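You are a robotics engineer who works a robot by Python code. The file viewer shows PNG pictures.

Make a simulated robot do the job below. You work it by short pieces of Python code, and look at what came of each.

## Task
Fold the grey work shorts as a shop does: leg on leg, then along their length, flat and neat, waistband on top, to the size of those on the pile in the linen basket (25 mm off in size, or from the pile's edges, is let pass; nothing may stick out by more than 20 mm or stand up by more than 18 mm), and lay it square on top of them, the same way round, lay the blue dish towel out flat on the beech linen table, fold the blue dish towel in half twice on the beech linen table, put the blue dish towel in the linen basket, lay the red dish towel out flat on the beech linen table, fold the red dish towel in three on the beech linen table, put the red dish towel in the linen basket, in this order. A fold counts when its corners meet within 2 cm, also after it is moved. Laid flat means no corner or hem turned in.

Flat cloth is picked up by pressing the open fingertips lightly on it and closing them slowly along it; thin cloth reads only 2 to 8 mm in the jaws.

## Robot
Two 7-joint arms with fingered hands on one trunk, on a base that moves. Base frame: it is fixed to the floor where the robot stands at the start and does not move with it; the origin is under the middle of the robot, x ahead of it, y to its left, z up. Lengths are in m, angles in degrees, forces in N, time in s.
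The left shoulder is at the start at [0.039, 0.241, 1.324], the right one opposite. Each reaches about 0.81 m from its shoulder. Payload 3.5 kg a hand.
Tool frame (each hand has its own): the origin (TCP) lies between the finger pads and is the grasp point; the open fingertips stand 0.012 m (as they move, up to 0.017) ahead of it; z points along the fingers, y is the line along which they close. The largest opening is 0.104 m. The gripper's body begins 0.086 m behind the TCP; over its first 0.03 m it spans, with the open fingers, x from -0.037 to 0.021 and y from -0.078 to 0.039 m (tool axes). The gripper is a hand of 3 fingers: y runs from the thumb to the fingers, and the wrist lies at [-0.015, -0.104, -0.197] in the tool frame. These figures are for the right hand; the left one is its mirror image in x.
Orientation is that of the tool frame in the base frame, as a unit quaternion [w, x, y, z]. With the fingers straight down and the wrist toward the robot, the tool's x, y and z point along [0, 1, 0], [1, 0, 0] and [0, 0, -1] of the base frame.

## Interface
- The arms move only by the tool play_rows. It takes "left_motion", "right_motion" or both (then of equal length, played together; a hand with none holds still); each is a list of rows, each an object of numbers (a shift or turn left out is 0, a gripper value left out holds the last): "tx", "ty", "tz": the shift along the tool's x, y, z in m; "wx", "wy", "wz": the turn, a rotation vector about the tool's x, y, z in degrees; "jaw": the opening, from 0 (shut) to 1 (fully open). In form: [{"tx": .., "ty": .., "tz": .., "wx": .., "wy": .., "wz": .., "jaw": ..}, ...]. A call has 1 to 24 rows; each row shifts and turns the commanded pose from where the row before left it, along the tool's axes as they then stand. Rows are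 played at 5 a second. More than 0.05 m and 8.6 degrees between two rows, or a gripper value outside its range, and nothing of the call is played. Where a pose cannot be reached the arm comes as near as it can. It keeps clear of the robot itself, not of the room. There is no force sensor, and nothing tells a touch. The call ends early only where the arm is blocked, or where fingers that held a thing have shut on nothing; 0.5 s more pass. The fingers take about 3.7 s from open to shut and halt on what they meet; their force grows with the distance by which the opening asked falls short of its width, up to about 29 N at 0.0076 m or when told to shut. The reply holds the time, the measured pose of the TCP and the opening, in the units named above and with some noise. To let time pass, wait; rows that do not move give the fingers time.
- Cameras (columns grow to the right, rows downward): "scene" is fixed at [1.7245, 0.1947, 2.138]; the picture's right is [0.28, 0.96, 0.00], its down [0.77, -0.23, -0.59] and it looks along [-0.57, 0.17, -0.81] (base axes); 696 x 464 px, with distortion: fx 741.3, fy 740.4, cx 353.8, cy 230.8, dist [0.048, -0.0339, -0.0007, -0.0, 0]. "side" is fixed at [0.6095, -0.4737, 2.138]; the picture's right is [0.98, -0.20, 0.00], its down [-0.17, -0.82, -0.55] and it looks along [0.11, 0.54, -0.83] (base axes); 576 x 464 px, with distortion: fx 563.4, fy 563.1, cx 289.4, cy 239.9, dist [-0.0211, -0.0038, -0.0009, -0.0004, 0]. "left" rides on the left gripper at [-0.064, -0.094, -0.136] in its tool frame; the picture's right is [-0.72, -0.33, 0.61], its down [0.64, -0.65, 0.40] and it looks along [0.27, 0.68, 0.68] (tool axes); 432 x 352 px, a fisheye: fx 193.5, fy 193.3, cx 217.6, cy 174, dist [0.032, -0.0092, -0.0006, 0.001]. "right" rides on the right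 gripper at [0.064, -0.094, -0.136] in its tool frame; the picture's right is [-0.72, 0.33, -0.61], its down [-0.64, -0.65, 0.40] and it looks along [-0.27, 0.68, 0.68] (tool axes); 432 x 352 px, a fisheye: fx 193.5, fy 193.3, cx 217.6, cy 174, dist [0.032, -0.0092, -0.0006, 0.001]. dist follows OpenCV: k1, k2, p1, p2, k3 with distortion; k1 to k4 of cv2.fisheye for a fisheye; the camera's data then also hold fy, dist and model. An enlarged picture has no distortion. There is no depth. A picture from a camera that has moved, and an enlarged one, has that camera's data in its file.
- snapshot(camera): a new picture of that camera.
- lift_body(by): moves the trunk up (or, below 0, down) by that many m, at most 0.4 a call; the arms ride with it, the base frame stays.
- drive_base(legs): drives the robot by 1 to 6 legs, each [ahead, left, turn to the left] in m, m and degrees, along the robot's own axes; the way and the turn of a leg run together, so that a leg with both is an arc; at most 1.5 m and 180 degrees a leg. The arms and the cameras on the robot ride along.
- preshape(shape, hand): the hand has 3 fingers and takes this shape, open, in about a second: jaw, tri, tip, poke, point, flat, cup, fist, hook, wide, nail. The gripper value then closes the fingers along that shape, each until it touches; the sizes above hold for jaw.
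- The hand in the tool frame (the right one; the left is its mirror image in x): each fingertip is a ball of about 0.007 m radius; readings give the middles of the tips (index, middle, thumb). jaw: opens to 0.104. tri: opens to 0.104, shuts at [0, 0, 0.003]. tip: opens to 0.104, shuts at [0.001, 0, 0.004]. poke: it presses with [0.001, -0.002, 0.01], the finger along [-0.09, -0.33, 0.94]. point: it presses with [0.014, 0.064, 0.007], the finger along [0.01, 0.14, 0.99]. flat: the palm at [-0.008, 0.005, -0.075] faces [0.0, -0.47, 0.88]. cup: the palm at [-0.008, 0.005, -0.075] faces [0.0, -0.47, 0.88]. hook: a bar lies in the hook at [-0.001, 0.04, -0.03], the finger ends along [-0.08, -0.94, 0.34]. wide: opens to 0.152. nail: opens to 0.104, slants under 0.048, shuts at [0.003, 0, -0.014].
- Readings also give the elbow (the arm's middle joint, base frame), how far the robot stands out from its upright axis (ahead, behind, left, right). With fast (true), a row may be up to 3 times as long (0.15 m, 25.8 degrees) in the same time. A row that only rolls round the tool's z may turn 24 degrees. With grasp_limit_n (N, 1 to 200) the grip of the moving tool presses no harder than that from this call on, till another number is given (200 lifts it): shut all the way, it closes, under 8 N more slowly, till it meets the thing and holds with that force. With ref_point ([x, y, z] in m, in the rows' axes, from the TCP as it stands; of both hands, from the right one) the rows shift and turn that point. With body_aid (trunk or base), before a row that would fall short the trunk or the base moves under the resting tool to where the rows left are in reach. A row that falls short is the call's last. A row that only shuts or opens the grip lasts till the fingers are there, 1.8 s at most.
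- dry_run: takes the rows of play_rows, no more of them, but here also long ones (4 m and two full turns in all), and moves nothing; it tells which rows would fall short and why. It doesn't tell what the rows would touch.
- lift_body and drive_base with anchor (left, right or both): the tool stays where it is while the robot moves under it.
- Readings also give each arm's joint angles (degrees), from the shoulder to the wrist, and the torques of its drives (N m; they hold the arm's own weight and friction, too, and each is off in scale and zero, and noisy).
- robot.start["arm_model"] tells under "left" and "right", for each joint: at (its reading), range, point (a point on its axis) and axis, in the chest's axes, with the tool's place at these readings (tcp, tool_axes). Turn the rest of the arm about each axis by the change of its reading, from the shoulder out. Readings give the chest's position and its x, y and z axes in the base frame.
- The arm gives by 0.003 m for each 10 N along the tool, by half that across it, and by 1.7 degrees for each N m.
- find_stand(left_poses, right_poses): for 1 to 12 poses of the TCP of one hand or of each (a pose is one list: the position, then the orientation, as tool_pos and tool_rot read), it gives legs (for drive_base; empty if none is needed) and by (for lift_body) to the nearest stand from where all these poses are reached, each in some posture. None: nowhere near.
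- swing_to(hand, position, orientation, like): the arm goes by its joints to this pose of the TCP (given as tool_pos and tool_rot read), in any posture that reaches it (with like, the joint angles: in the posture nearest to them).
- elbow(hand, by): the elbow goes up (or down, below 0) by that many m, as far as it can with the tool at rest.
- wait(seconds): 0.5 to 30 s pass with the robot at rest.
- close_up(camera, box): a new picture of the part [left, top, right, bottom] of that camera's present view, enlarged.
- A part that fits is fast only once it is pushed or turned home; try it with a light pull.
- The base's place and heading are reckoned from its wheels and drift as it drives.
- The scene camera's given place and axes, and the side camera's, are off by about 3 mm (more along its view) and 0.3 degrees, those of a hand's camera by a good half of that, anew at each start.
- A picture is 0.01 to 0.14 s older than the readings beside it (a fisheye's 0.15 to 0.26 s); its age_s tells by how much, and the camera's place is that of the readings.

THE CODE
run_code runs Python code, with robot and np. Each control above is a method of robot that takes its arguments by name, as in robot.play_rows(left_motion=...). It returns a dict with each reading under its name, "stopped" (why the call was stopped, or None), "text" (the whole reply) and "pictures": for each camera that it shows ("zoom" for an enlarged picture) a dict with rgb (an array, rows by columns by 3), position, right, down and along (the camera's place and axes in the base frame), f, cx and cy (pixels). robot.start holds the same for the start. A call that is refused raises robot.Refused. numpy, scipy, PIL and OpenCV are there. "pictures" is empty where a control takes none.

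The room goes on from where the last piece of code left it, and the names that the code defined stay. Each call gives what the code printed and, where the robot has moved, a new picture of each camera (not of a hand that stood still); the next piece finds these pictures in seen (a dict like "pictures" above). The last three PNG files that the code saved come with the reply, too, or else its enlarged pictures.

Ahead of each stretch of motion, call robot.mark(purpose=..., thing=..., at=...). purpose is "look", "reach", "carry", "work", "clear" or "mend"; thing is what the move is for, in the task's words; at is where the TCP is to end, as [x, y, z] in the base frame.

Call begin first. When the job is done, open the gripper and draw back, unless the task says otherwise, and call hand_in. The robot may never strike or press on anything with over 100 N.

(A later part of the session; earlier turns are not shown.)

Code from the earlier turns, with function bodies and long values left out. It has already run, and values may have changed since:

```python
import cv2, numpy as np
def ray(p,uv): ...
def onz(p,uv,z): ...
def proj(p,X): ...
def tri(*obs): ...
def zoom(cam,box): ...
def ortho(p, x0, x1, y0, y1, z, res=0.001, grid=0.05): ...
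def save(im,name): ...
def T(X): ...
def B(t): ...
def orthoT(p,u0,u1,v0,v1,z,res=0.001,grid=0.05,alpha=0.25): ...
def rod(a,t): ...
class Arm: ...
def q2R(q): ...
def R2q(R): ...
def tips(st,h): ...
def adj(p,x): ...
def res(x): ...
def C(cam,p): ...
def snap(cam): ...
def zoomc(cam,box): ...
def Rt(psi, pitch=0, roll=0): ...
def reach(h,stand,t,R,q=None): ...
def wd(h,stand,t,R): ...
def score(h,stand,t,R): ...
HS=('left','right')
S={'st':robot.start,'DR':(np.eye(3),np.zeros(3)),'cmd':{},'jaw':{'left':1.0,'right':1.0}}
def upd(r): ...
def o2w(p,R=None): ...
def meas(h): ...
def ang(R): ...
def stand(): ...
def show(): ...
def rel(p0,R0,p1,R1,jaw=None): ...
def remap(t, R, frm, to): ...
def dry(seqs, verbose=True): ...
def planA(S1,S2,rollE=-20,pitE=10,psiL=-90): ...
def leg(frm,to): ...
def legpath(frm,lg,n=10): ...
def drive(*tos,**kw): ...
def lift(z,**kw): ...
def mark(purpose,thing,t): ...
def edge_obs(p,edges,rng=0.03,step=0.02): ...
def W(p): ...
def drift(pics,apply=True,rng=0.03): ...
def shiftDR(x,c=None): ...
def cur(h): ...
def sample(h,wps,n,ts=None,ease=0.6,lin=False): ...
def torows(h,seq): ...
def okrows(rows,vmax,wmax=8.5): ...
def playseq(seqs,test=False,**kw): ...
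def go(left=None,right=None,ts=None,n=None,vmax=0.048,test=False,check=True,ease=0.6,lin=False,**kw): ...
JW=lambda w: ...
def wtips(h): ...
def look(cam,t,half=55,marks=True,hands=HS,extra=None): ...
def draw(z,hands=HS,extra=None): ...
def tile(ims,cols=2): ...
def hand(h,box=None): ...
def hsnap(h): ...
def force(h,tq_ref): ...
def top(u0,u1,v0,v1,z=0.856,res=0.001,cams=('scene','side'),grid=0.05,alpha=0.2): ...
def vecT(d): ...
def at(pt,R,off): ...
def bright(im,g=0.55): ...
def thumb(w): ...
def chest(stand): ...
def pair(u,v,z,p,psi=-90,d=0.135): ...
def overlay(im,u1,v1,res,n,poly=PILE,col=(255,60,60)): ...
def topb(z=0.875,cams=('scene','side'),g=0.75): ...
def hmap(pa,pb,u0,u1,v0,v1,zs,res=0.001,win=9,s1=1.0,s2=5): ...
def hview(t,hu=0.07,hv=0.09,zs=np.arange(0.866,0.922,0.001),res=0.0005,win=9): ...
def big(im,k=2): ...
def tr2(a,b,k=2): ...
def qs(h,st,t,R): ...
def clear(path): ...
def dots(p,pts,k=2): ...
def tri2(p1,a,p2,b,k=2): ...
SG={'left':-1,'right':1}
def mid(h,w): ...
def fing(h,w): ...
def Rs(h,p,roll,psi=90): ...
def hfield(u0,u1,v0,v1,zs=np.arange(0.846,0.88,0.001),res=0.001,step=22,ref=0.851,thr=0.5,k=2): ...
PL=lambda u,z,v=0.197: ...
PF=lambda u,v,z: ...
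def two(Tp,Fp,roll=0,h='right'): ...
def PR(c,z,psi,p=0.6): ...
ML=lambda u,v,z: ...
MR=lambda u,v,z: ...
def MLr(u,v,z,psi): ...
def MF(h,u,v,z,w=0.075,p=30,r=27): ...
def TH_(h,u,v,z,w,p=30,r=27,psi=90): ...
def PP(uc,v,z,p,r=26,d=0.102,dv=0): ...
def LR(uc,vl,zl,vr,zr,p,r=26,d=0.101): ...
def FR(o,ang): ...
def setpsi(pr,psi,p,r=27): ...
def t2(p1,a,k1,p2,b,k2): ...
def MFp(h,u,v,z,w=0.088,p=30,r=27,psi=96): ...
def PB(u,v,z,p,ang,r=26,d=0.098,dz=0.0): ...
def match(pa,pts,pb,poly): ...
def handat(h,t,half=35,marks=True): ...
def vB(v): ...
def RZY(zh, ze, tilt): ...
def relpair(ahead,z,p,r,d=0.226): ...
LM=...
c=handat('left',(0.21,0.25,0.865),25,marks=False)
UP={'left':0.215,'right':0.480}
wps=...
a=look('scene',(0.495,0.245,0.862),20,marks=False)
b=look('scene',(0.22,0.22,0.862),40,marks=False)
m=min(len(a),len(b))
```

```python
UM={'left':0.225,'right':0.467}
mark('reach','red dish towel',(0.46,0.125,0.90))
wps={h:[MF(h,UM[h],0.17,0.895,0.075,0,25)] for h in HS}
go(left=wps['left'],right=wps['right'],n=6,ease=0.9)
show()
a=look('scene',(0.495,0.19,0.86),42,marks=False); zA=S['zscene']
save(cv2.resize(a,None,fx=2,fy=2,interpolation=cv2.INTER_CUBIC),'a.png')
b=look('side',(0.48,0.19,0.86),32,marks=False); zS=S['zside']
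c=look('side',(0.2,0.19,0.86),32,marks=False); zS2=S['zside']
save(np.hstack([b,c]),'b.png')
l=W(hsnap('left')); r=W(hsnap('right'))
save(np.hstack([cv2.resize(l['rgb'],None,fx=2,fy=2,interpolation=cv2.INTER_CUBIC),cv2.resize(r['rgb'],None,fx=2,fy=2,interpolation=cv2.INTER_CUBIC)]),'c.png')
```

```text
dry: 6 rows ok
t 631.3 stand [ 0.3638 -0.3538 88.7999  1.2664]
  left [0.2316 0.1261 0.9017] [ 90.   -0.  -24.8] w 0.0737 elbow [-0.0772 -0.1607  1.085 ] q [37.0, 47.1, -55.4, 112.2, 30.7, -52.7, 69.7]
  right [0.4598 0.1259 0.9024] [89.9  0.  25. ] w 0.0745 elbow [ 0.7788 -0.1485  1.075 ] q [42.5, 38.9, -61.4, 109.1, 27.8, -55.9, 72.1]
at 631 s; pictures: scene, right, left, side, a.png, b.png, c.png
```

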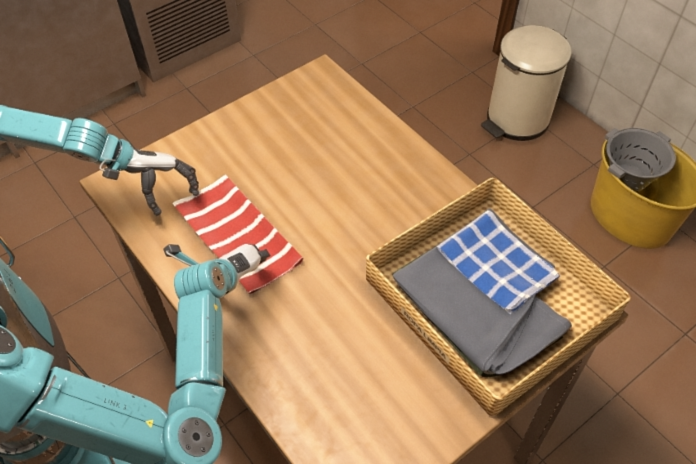

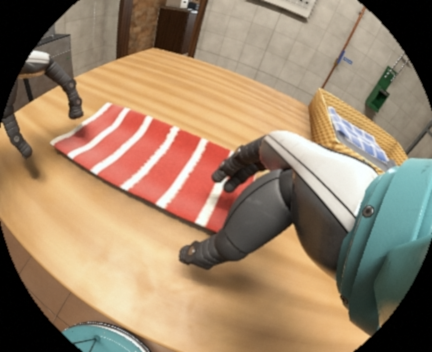

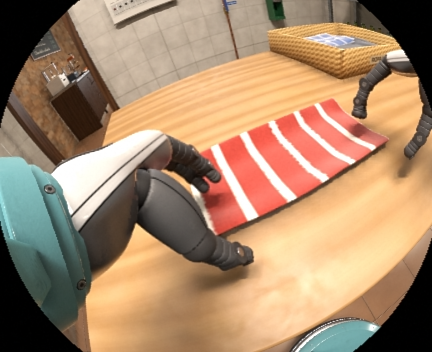

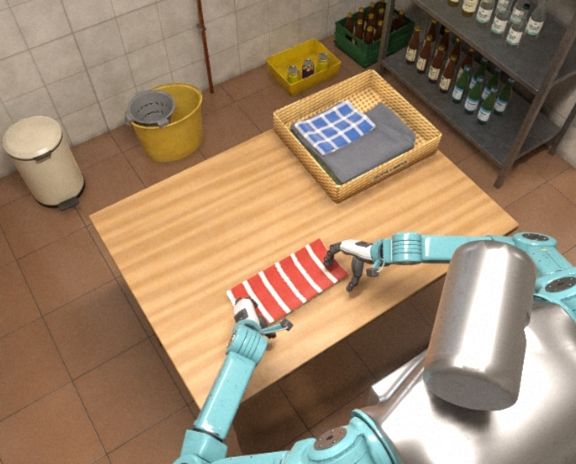

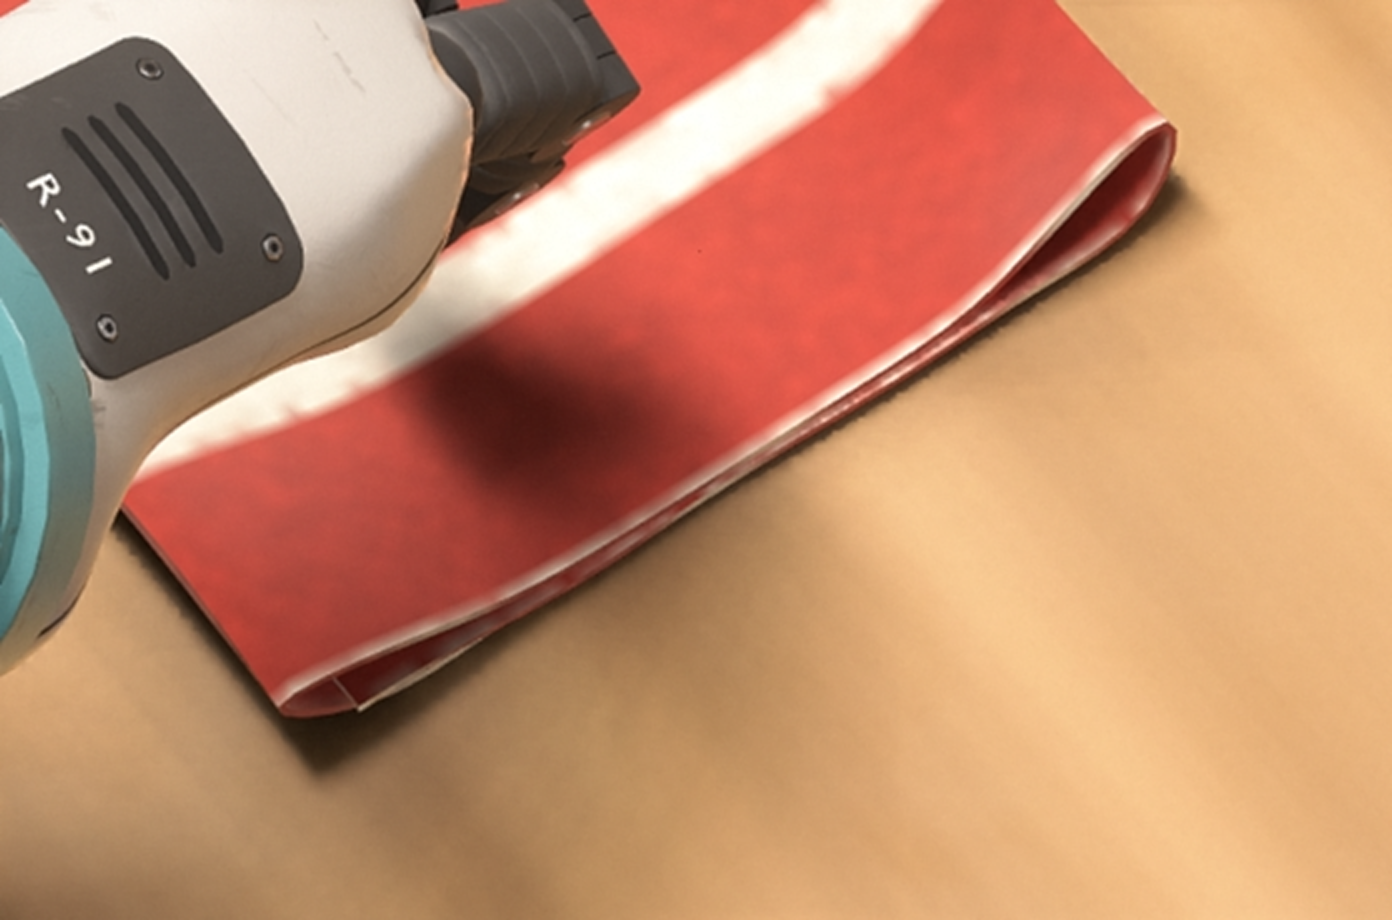

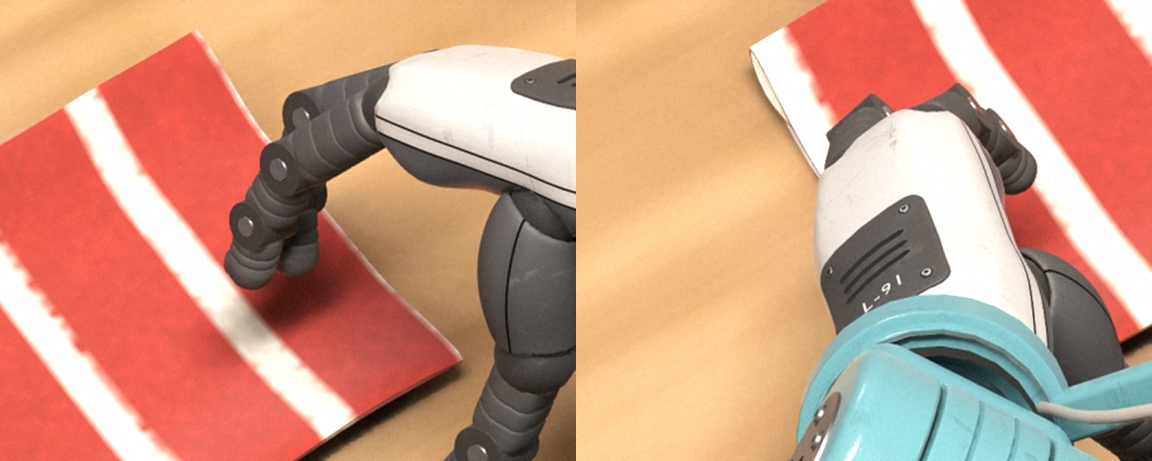

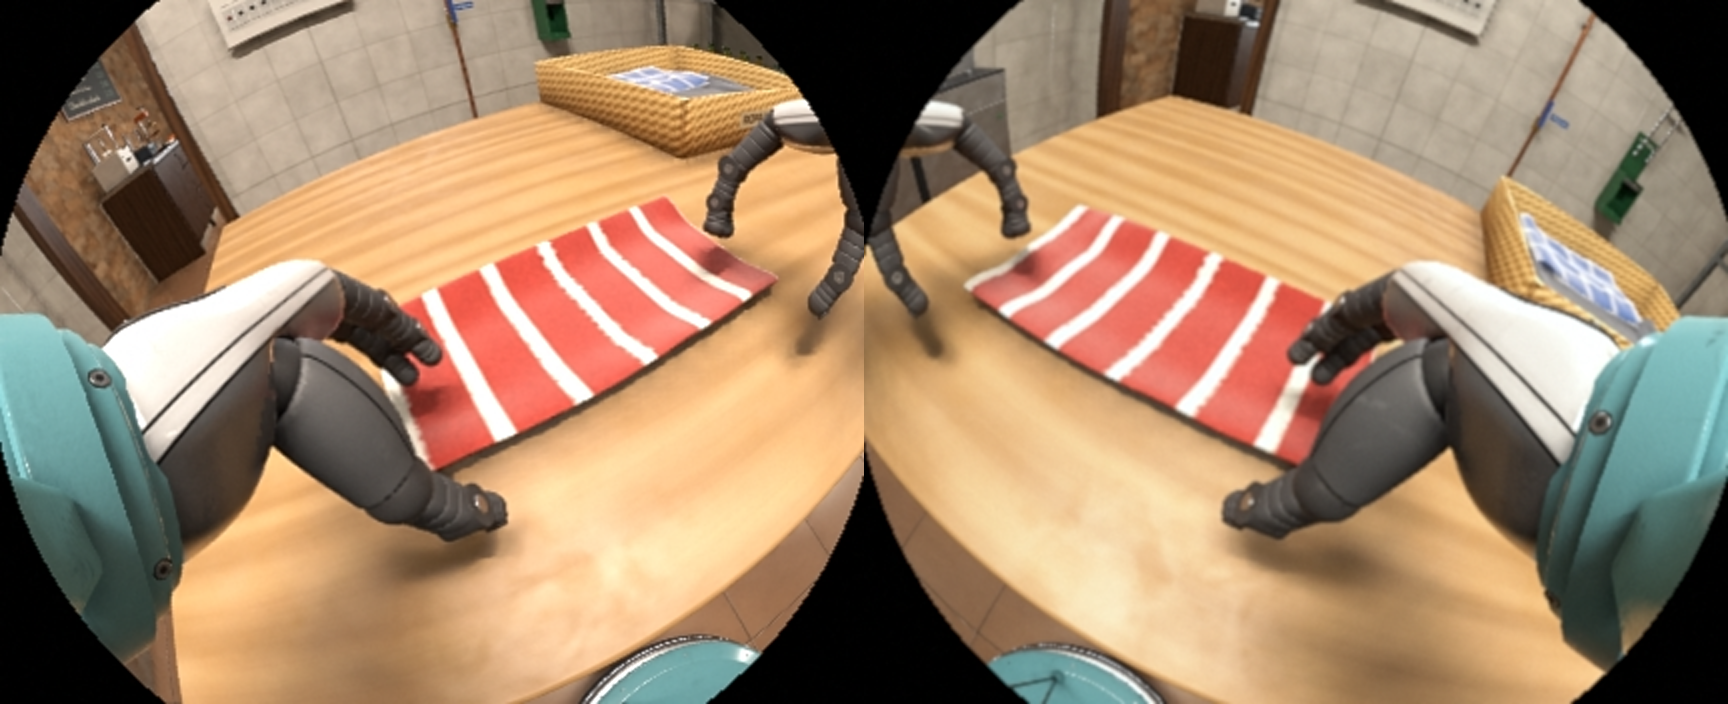

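```python
show()
p1,e=t2(zA,(1172,127),2,zS,(195,32),1); print('tube vertex',p1,e)
p2,e=t2(zA,(280,710),2,zS,(461,360),1); print('bend vertex',p2,e)
def onu(p,uv,u):
    o=T(p['position']); q=T(onz(p,uv,0.85)); d=q-o; return o+d*(u-o[0])/d[0]
for nm,q in (('inner corner',(360,710)),('loop front',(1172,165)),('loop low',(1130,225)),('loop low2',(1080,265)),('bottom mid',(800,440)),('top mid',(800,412))):
    print(nm,onu(zA,(q[0]/2,q[1]/2),0.495),T(onz(zA,(q[0]/2,q[1]/2),0.855)))
a=look('scene',(0.495,0.25,0.86),12,marks=False); b=look('side',(0.2,0.25,0.86),10,marks=False); zS3=S['zside']
m=min(len(a),len(b)); save(np.hstack([a[:m],b[:m]]),'a.png')
```

```text
t 631.3 stand [ 0.3638 -0.3538 88.7999  1.2664]
  left [0.2316 0.1261 0.9017] [ 90.   -0.  -24.8] w 0.0737 elbow [-0.0772 -0.1607  1.085 ] q [37.0, 47.1, -55.4, 112.2, 30.7, -52.7, 69.7]
  right [0.4598 0.1259 0.9024] [89.9  0.  25. ] w 0.0745 elbow [ 0.7788 -0.1485  1.075 ] q [42.5, 38.9, -61.4, 109.1, 27.8, -55.9, 72.1]
tube vertex [0.4947 0.2617 0.8673] [0.0005, 0.0005]
bend vertex [0.4946 0.127  0.8637] [0.0001, 0.0001]
inner corner [0.495  0.1373 0.854 ] [0.4956 0.137  0.855 ]
loop front [0.495  0.2615 0.8601] [0.492  0.2633 0.855 ]
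loop low [0.495  0.2544 0.853 ] [0.4962 0.2537 0.855 ]
loop low2 [0.495  0.2465 0.8513] [0.4972 0.2452 0.855 ]
bottom mid [0.495  0.2032 0.8519] [0.4968 0.2023 0.855 ]
top mid [0.495  0.2038 0.8578] [0.4934 0.2047 0.855 ]
at 631 s; pictures: a.png
```

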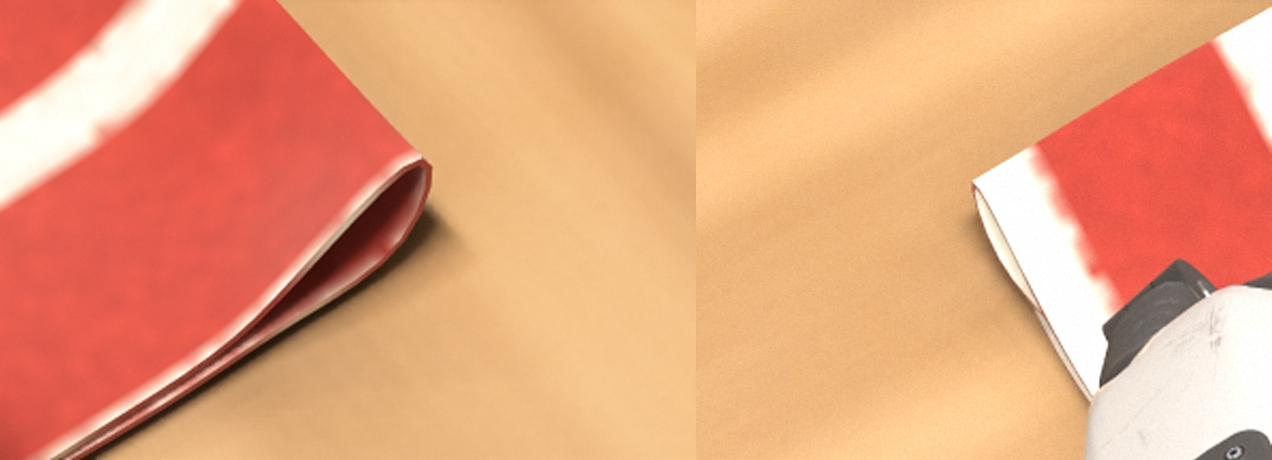

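```python
st0=stand()
def rp(vb,z,p,r,ax=-0.275,d=0.225):
    return PP(st0[0],st0[1]+(vb-ax),z,p,r,d)
for seq in ([rp(0.40,1.10,35,25),rp(0.52,1.03,40,22),rp(0.47,0.975,25,18),rp(0.423,0.917,8,14)],[rp(0.40,1.10,35,25),rp(0.50,1.03,40,22),rp(0.46,0.975,25,18),rp(0.42,0.917,15,14)]):
    go(left=[w_[0] for w_ in seq],right=[w_[1] for w_ in seq],test=True)
print(S['st']['stands out'],S['st']['trunk travel left (down, up)'])
```

```text
dry: 21 rows ok
dry: 19 rows ok
[0.55, 0.24, 0.52, 0.48] [-0.36, 0.394]
at 631 s; pictures: scene, side
```

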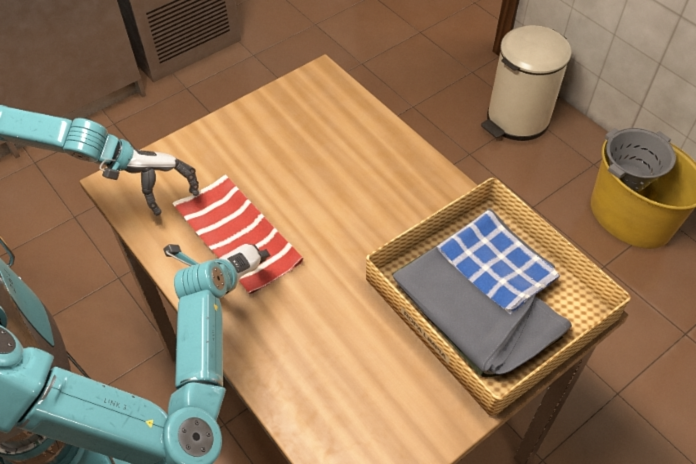

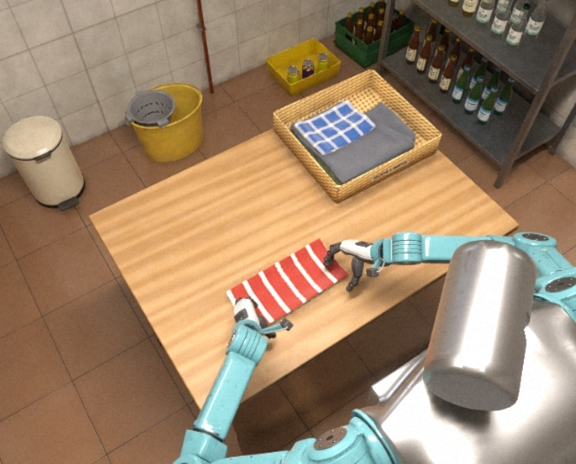

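```python
upd(robot.wait(seconds=1.0))
UM={'left':0.226,'right':0.468}; V0={'left':0.168,'right':0.171}
mark('reach','red dish towel',(0.46,-0.035,0.843))
wps={}
for h in HS:
    u=UM[h]; v0=V0[h]
    wps[h]=[MF(h,u,v0,0.870,0.075,0,27),MF(h,u,v0,0.859,0.075,0,27),MF(h,u,v0,0.859,0.075,0,27),
            MF(h,u,0.072,0.859,0.075,0,27),MF(h,u,0.04,0.859,0.079,14,27),MF(h,u,0.010,0.859,0.085,28,27),MF(h,u,0.010,0.859,0.085,28,27)]
go(left=wps['left'],right=wps['right'],ts=[2,4,5,12,16,20,21],n=21,ease=0,lin=True)
show()
save(top(0.15,0.58,-0.08,0.2,z=0.856,res=0.0006),'a.png')
a=handat('right',(0.46,-0.015,0.85),60); b=handat('left',(0.23,-0.015,0.85),60)
save(np.hstack([b,a]),'b.png')
a=look('scene',(0.495,0.04,0.86),48,marks=False); zA=S['zscene']
save(cv2.resize(a,None,fx=2,fy=2,interpolation=cv2.INTER_CUBIC),'c.png')
```

```text
dry: 21 rows ok
t 637.0 stand [ 0.3637 -0.3539 88.7999  1.2661]
  left [ 0.2324 -0.0379  0.8429] [ 89.7  28.  -27. ] w 0.085 elbow [-0.0678 -0.3803  1.045 ] q [-22.4, 42.4, -36.3, 121.6, -63.4, -26.2, 109.9]
  right [ 0.4605 -0.0377  0.8433] [89.9 28.3 26.9] w 0.0846 elbow [ 0.79   -0.3499  1.027 ] q [-8.2, 42.0, -53.7, 120.2, -60.2, -36.3, 107.9]
at 637 s; pictures: scene, right, left, side, a.png, b.png, c.png
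```

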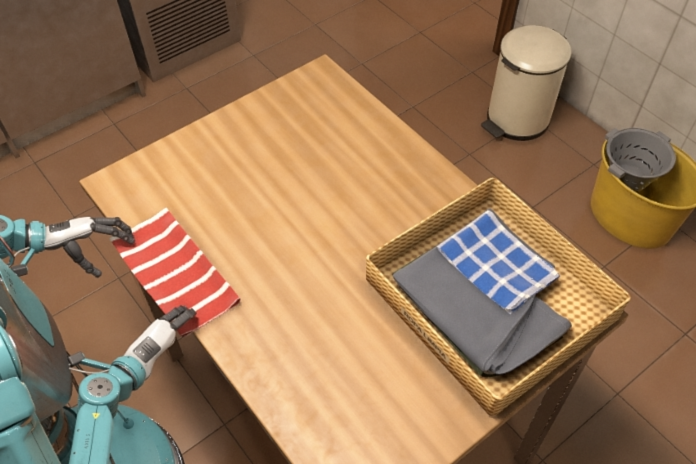

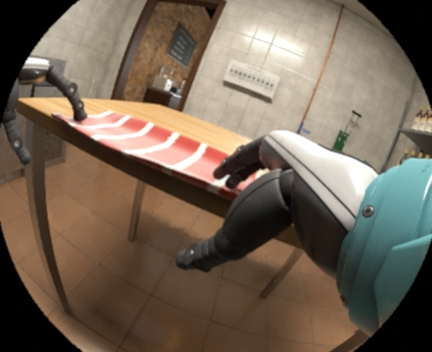

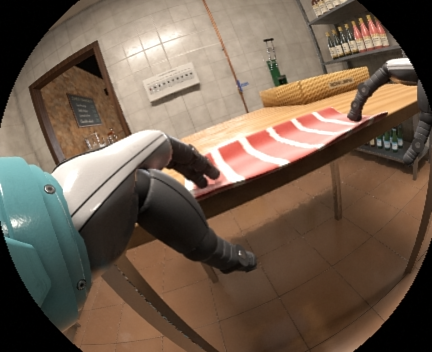

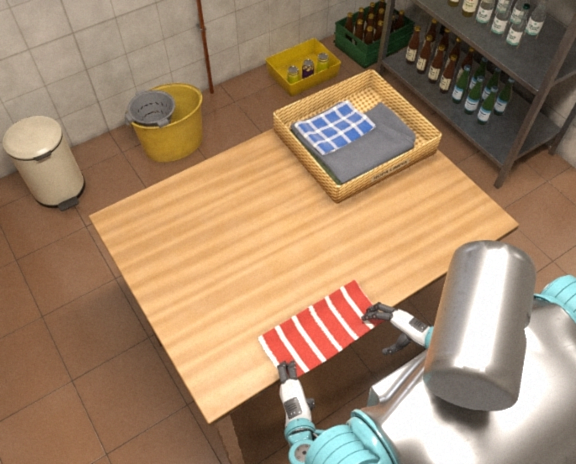

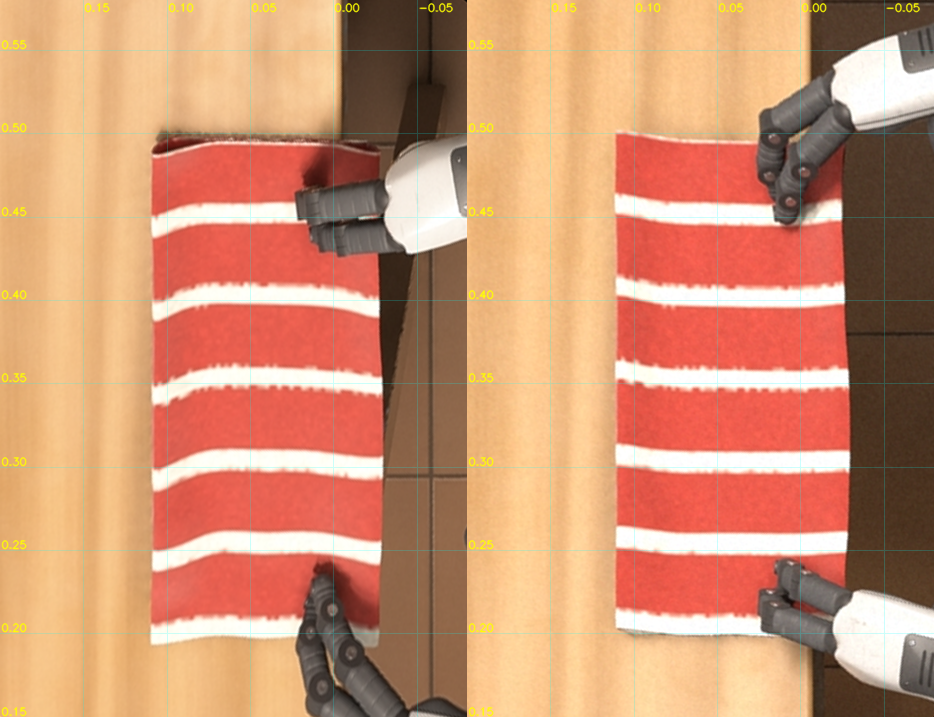

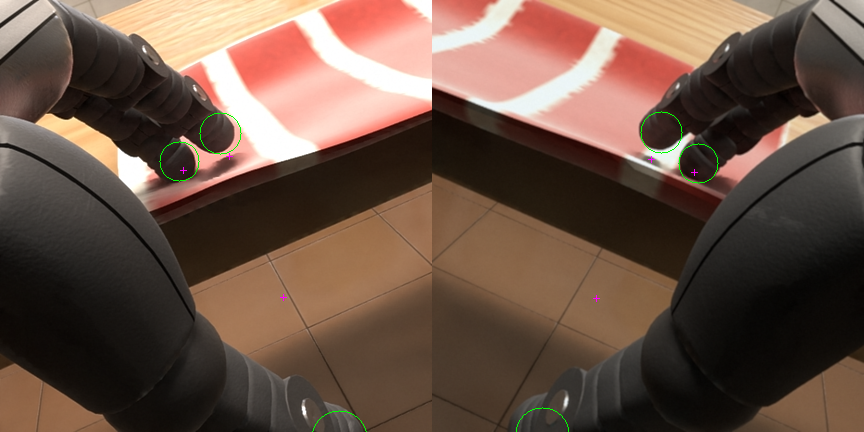

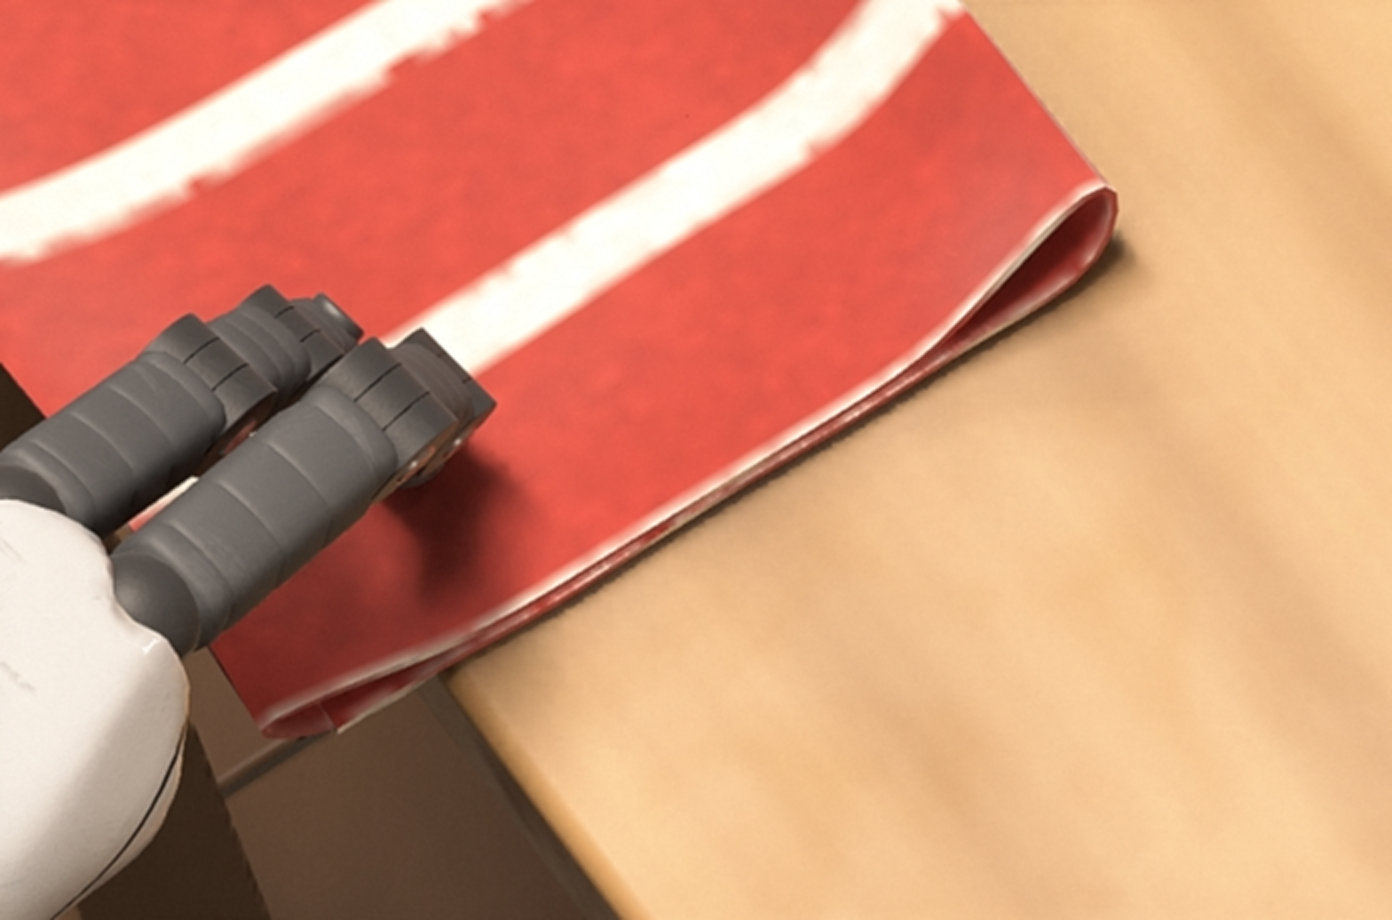

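```python
UT={'left':0.235,'right':0.459}
mark('reach','red dish towel',(0.46,0.008,0.877))
wps={}
for h in HS:
    L=[MF(h,UM[h],0.003,0.859,0.085,28,27),MF(h,UM[h],0.003,0.859,0.085,28,27),MF(h,UM[h],0.004,0.869,0.083,31,27)]
    for v_,z_,w_,p_ in [(-0.036,0.821,0.08,37),(-0.015,0.822,0.07,40),(-0.013,0.847,0.052,40),(-0.010,0.860,0.037,39),(-0.002,0.867,0.02,38)]:
        L.append(TH_(h,UT[h],v_,z_,w_,p_,27))
    L+=[(np.array([UT[h]+0.001*SG[h],0.009,0.876]),Rs(h,38,27),0.0)]*2
    wps[h]=L
go(left=wps['left'],right=wps['right'],ts=[2,3,5,8,10,13,16,19,22,24],n=24,ease=0,lin=True,grasp_limit_n=10)
show()
a=handat('right',(0.459,0.005,0.875),50); b=handat('left',(0.235,0.005,0.875),50)
save(np.hstack([b,a]),'b.png')
a=look('scene',meas('left')[0],35); b=look('side',meas('right')[0],28)
m=min(len(a),len(b)); save(np.hstack([a[:m],b[:m]]),'c.png')
a=look('scene',(0.495,0.04,0.86),48,marks=False); zA=S['zscene']
save(cv2.resize(a,None,fx=2,fy=2,interpolation=cv2.INTER_CUBIC),'a.png')
```

```text
dry: 24 rows ok
t 642.3 stand [ 0.3637 -0.3539 88.7999  1.2658]
  left [0.2327 0.0093 0.8756] [ 89.9  38.  -27. ] w 0.0 elbow [-0.0464 -0.378   1.028 ] q [-20.3, 37.0, -30.4, 119.7, -74.2, -20.5, 114.8]
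  right [0.4607 0.0094 0.8755] [90.2 38.2 26.7] w 0.0 elbow [ 0.7799 -0.3377  1.018 ] q [-5.3, 39.5, -50.1, 118.0, -69.1, -33.0, 112.0]
at 643 s; pictures: scene, right, left, side, b.png, c.png, a.png
```

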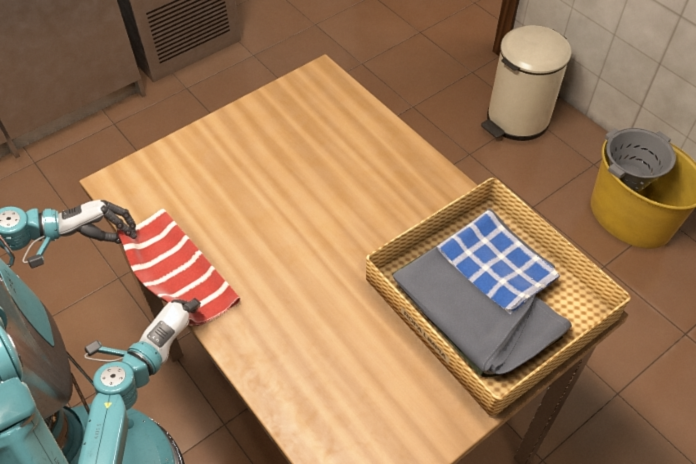

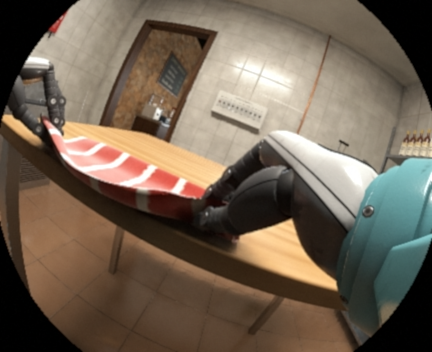

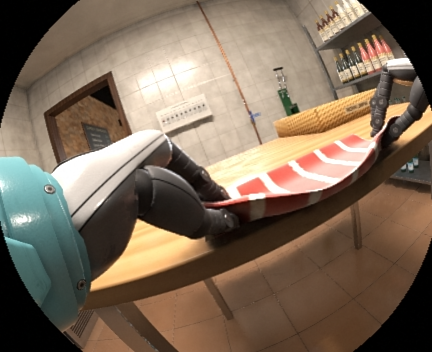

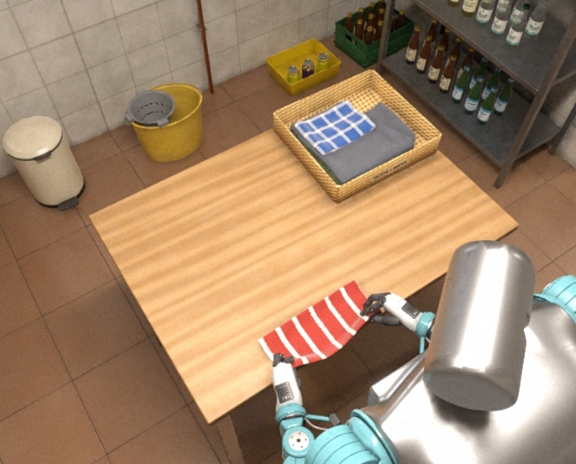

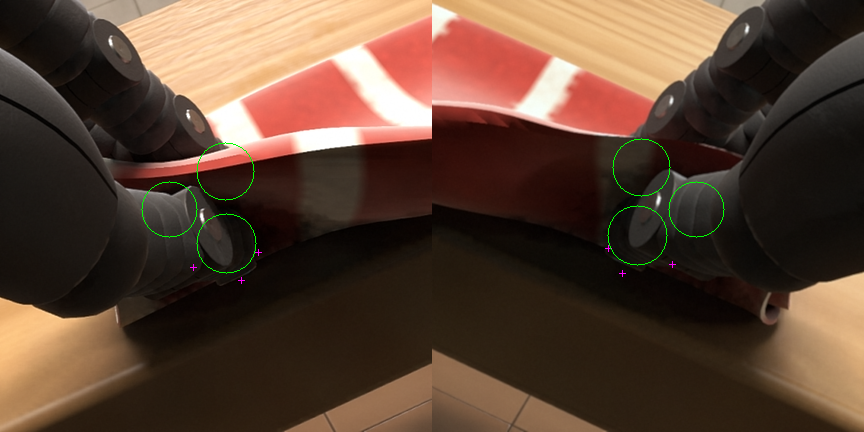

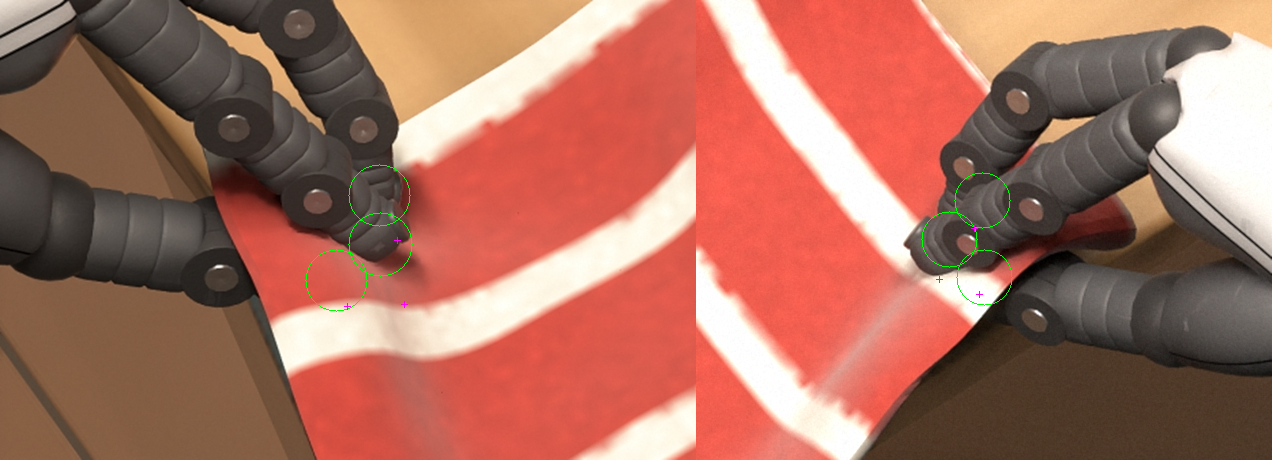

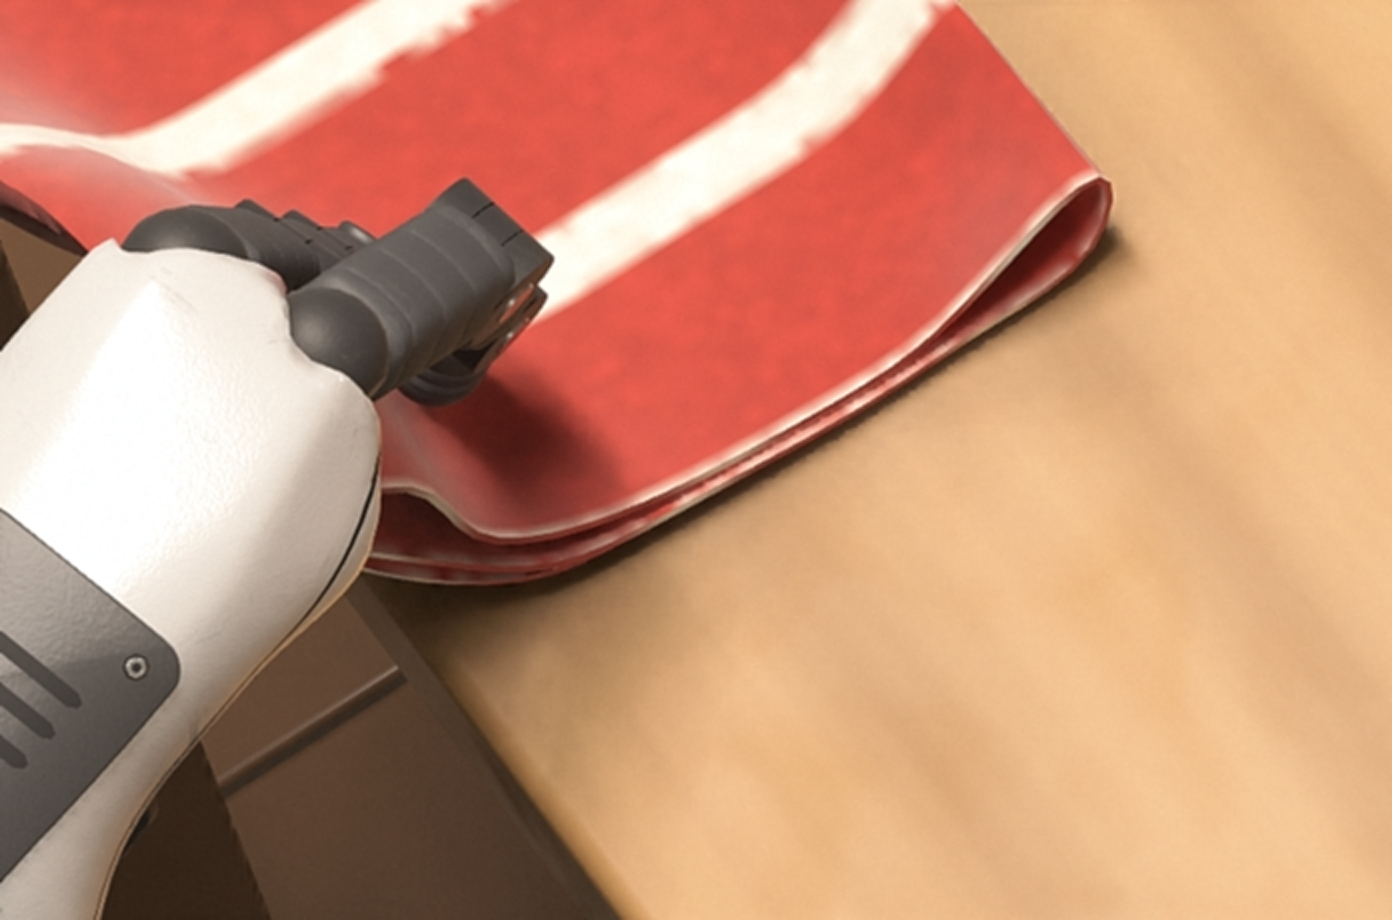

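```python
mark('carry','red dish towel',(0.461,0.14,1.07))
UH={'left':0.2325,'right':0.4615}
wps={h:[(np.array([UH[h],v_,z_]),Rs(h,p_,r_),0.0) for v_,z_,p_,r_ in ((0.045,0.915,35,26),(0.095,0.972,29,25),(0.14,1.07,26,24))] for h in HS}
go(left=wps['left'],right=wps['right'],ts=[4,8,13],n=13,ease=0.9)
show()
a=look('scene',(0.49,0.14,1.0),55,marks=False); b=look('side',(0.3,0.14,1.0),80,marks=False)
m=min(len(a),len(b)); save(np.hstack([a[:m],b[:m]]),'c.png')
l=W(hsnap('left')); r=W(hsnap('right'))
save(np.hstack([cv2.resize(l['rgb'],None,fx=2,fy=2,interpolation=cv2.INTER_CUBIC),cv2.resize(r['rgb'],None,fx=2,fy=2,interpolation=cv2.INTER_CUBIC)]),'b.png')
```

```text
dry: 13 rows ok
t 645.7 stand [ 0.3637 -0.3539 88.7999  1.2657]
  left [0.2318 0.141  1.0686] [ 89.6  26.1 -23.8] w 0.0 elbow [-0.0959 -0.1648  1.105 ] q [37.9, 51.5, -44.2, 133.6, 15.4, -59.7, 73.5]
  right [0.4615 0.1405 1.0697] [89.7 26.3 23.9] w 0.0 elbow [ 0.7939 -0.1464  1.09  ] q [44.5, 41.8, -52.0, 130.7, 11.3, -65.4, 74.2]
at 647 s; pictures: scene, right, left, side, c.png, b.png
```

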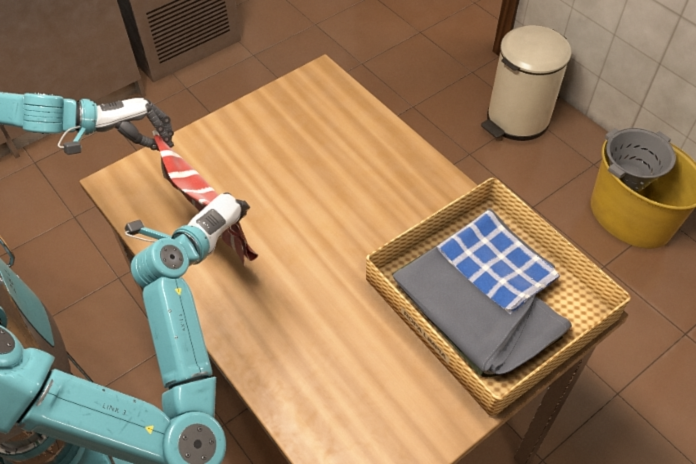

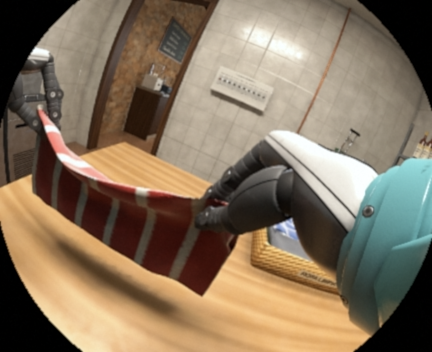

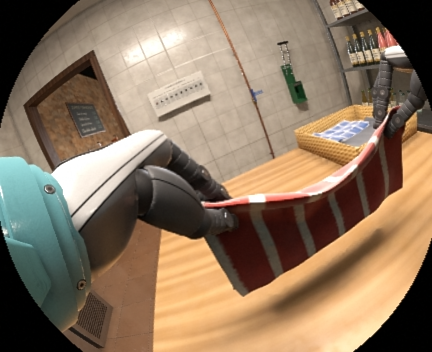

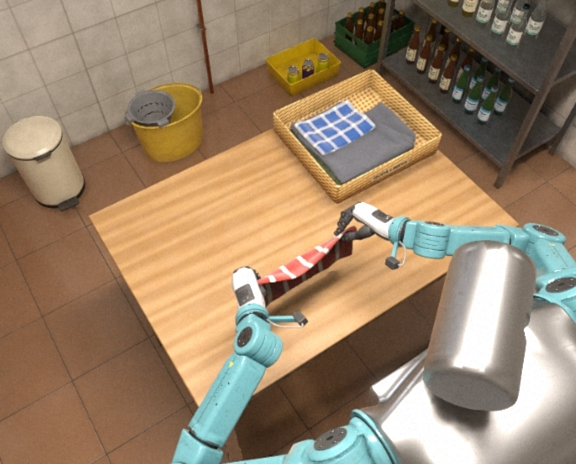

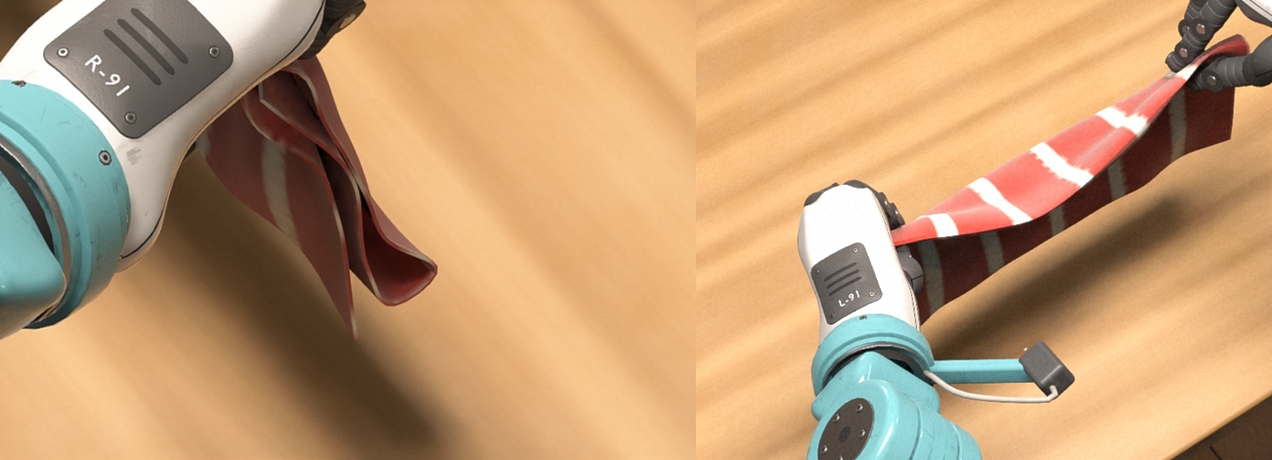

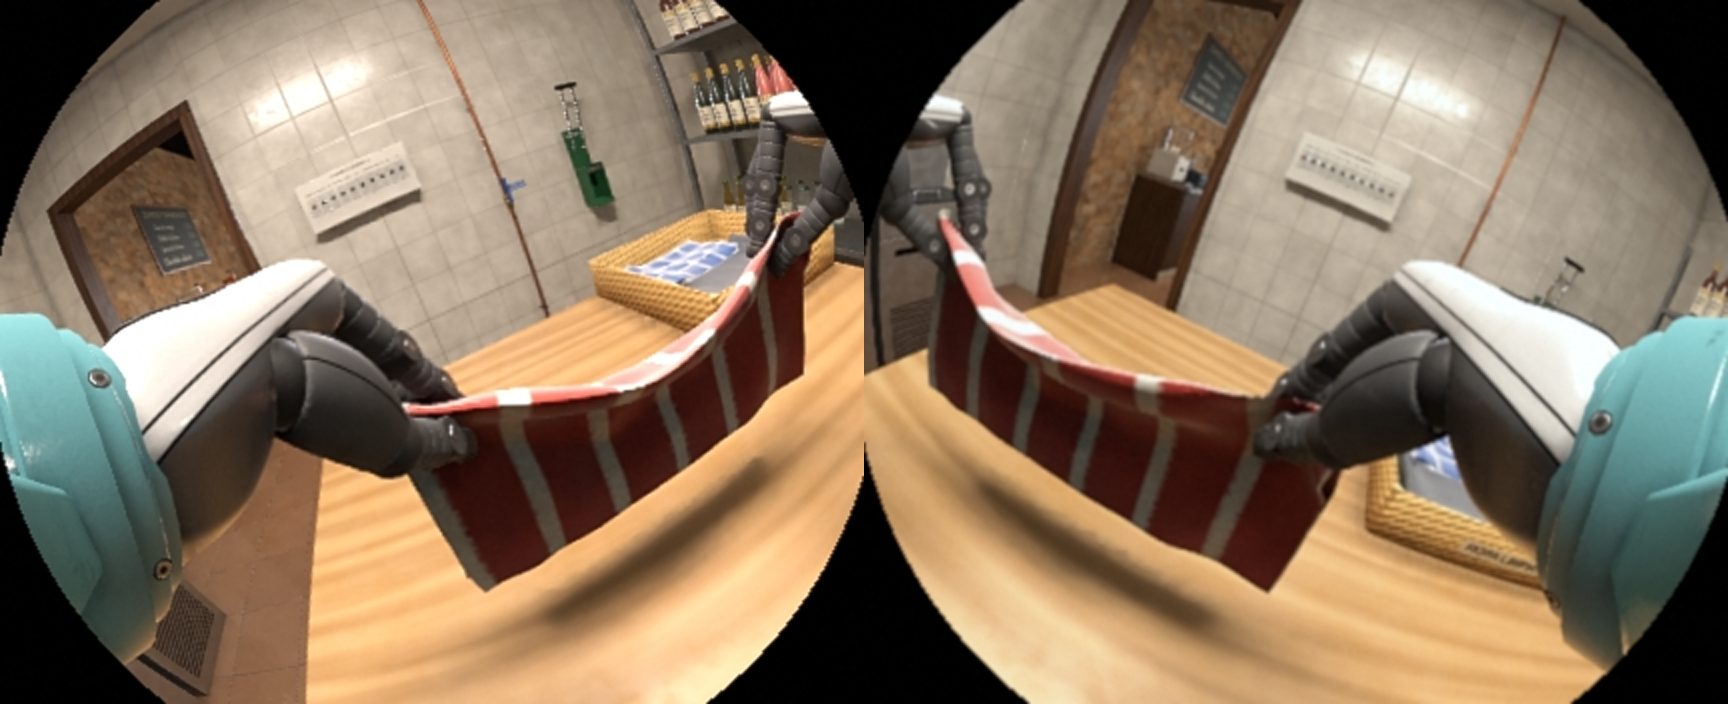

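```python
mark('carry','red dish towel',(0.90,0.42,0.917))
print(clear([(0.79,-0.28,90.0)]))
r=drive((0.79,-0.28,90.0)); print(r['stopped']); show()
x=drift([hsnap('left'),hsnap('right')],apply=False,rng=0.04)
a=look('scene',meas('left')[0],40); b=look('side',meas('right')[0],32)
m=min(len(a),len(b)); save(np.hstack([a[:m],b[:m]]),'a.png')
l=W(hsnap('left')); r=W(hsnap('right'))
im1=cv2.resize(l['rgb'],None,fx=2,fy=2,interpolation=cv2.INTER_CUBIC); im2=cv2.resize(r['rgb'],None,fx=2,fy=2,interpolation=cv2.INTER_CUBIC)
for im,p in ((im1,l),(im2,r)):
    for q in proj(p,B(LM)): cv2.circle(im,(int(q[0]*2),int(q[1]*2)),5,(0,255,0),1)
save(np.hstack([im1,im2]),'b.png')
```

```text
[([0.08, -0.43, 1.2], np.float64(0.277), np.float64(-0.28), np.float64(0.36))]
None
t 649.9 stand [ 0.7981 -0.2816 90.0999  1.2657]
  left [0.653  0.2105 1.0684] [ 90.9  26.  -23.8] w 0.0 elbow [ 0.3326 -0.1028  1.105 ] q [37.8, 51.5, -44.2, 133.6, 15.3, -59.7, 73.5]
  right [0.8829 0.2147 1.0696] [91.2 26.  23.6] w 0.0 elbow [ 1.221  -0.0632  1.091 ] q [44.7, 41.7, -52.0, 130.7, 11.8, -65.8, 73.9]
drift [0.0027 0.0013] 1.2775731063250353 n 39 inl [(0.0, 3), (0.9955, 5), (-0.003, 0), (0.6935, 26)]
at 651 s; pictures: scene, right, left, side, a.png, b.png
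```

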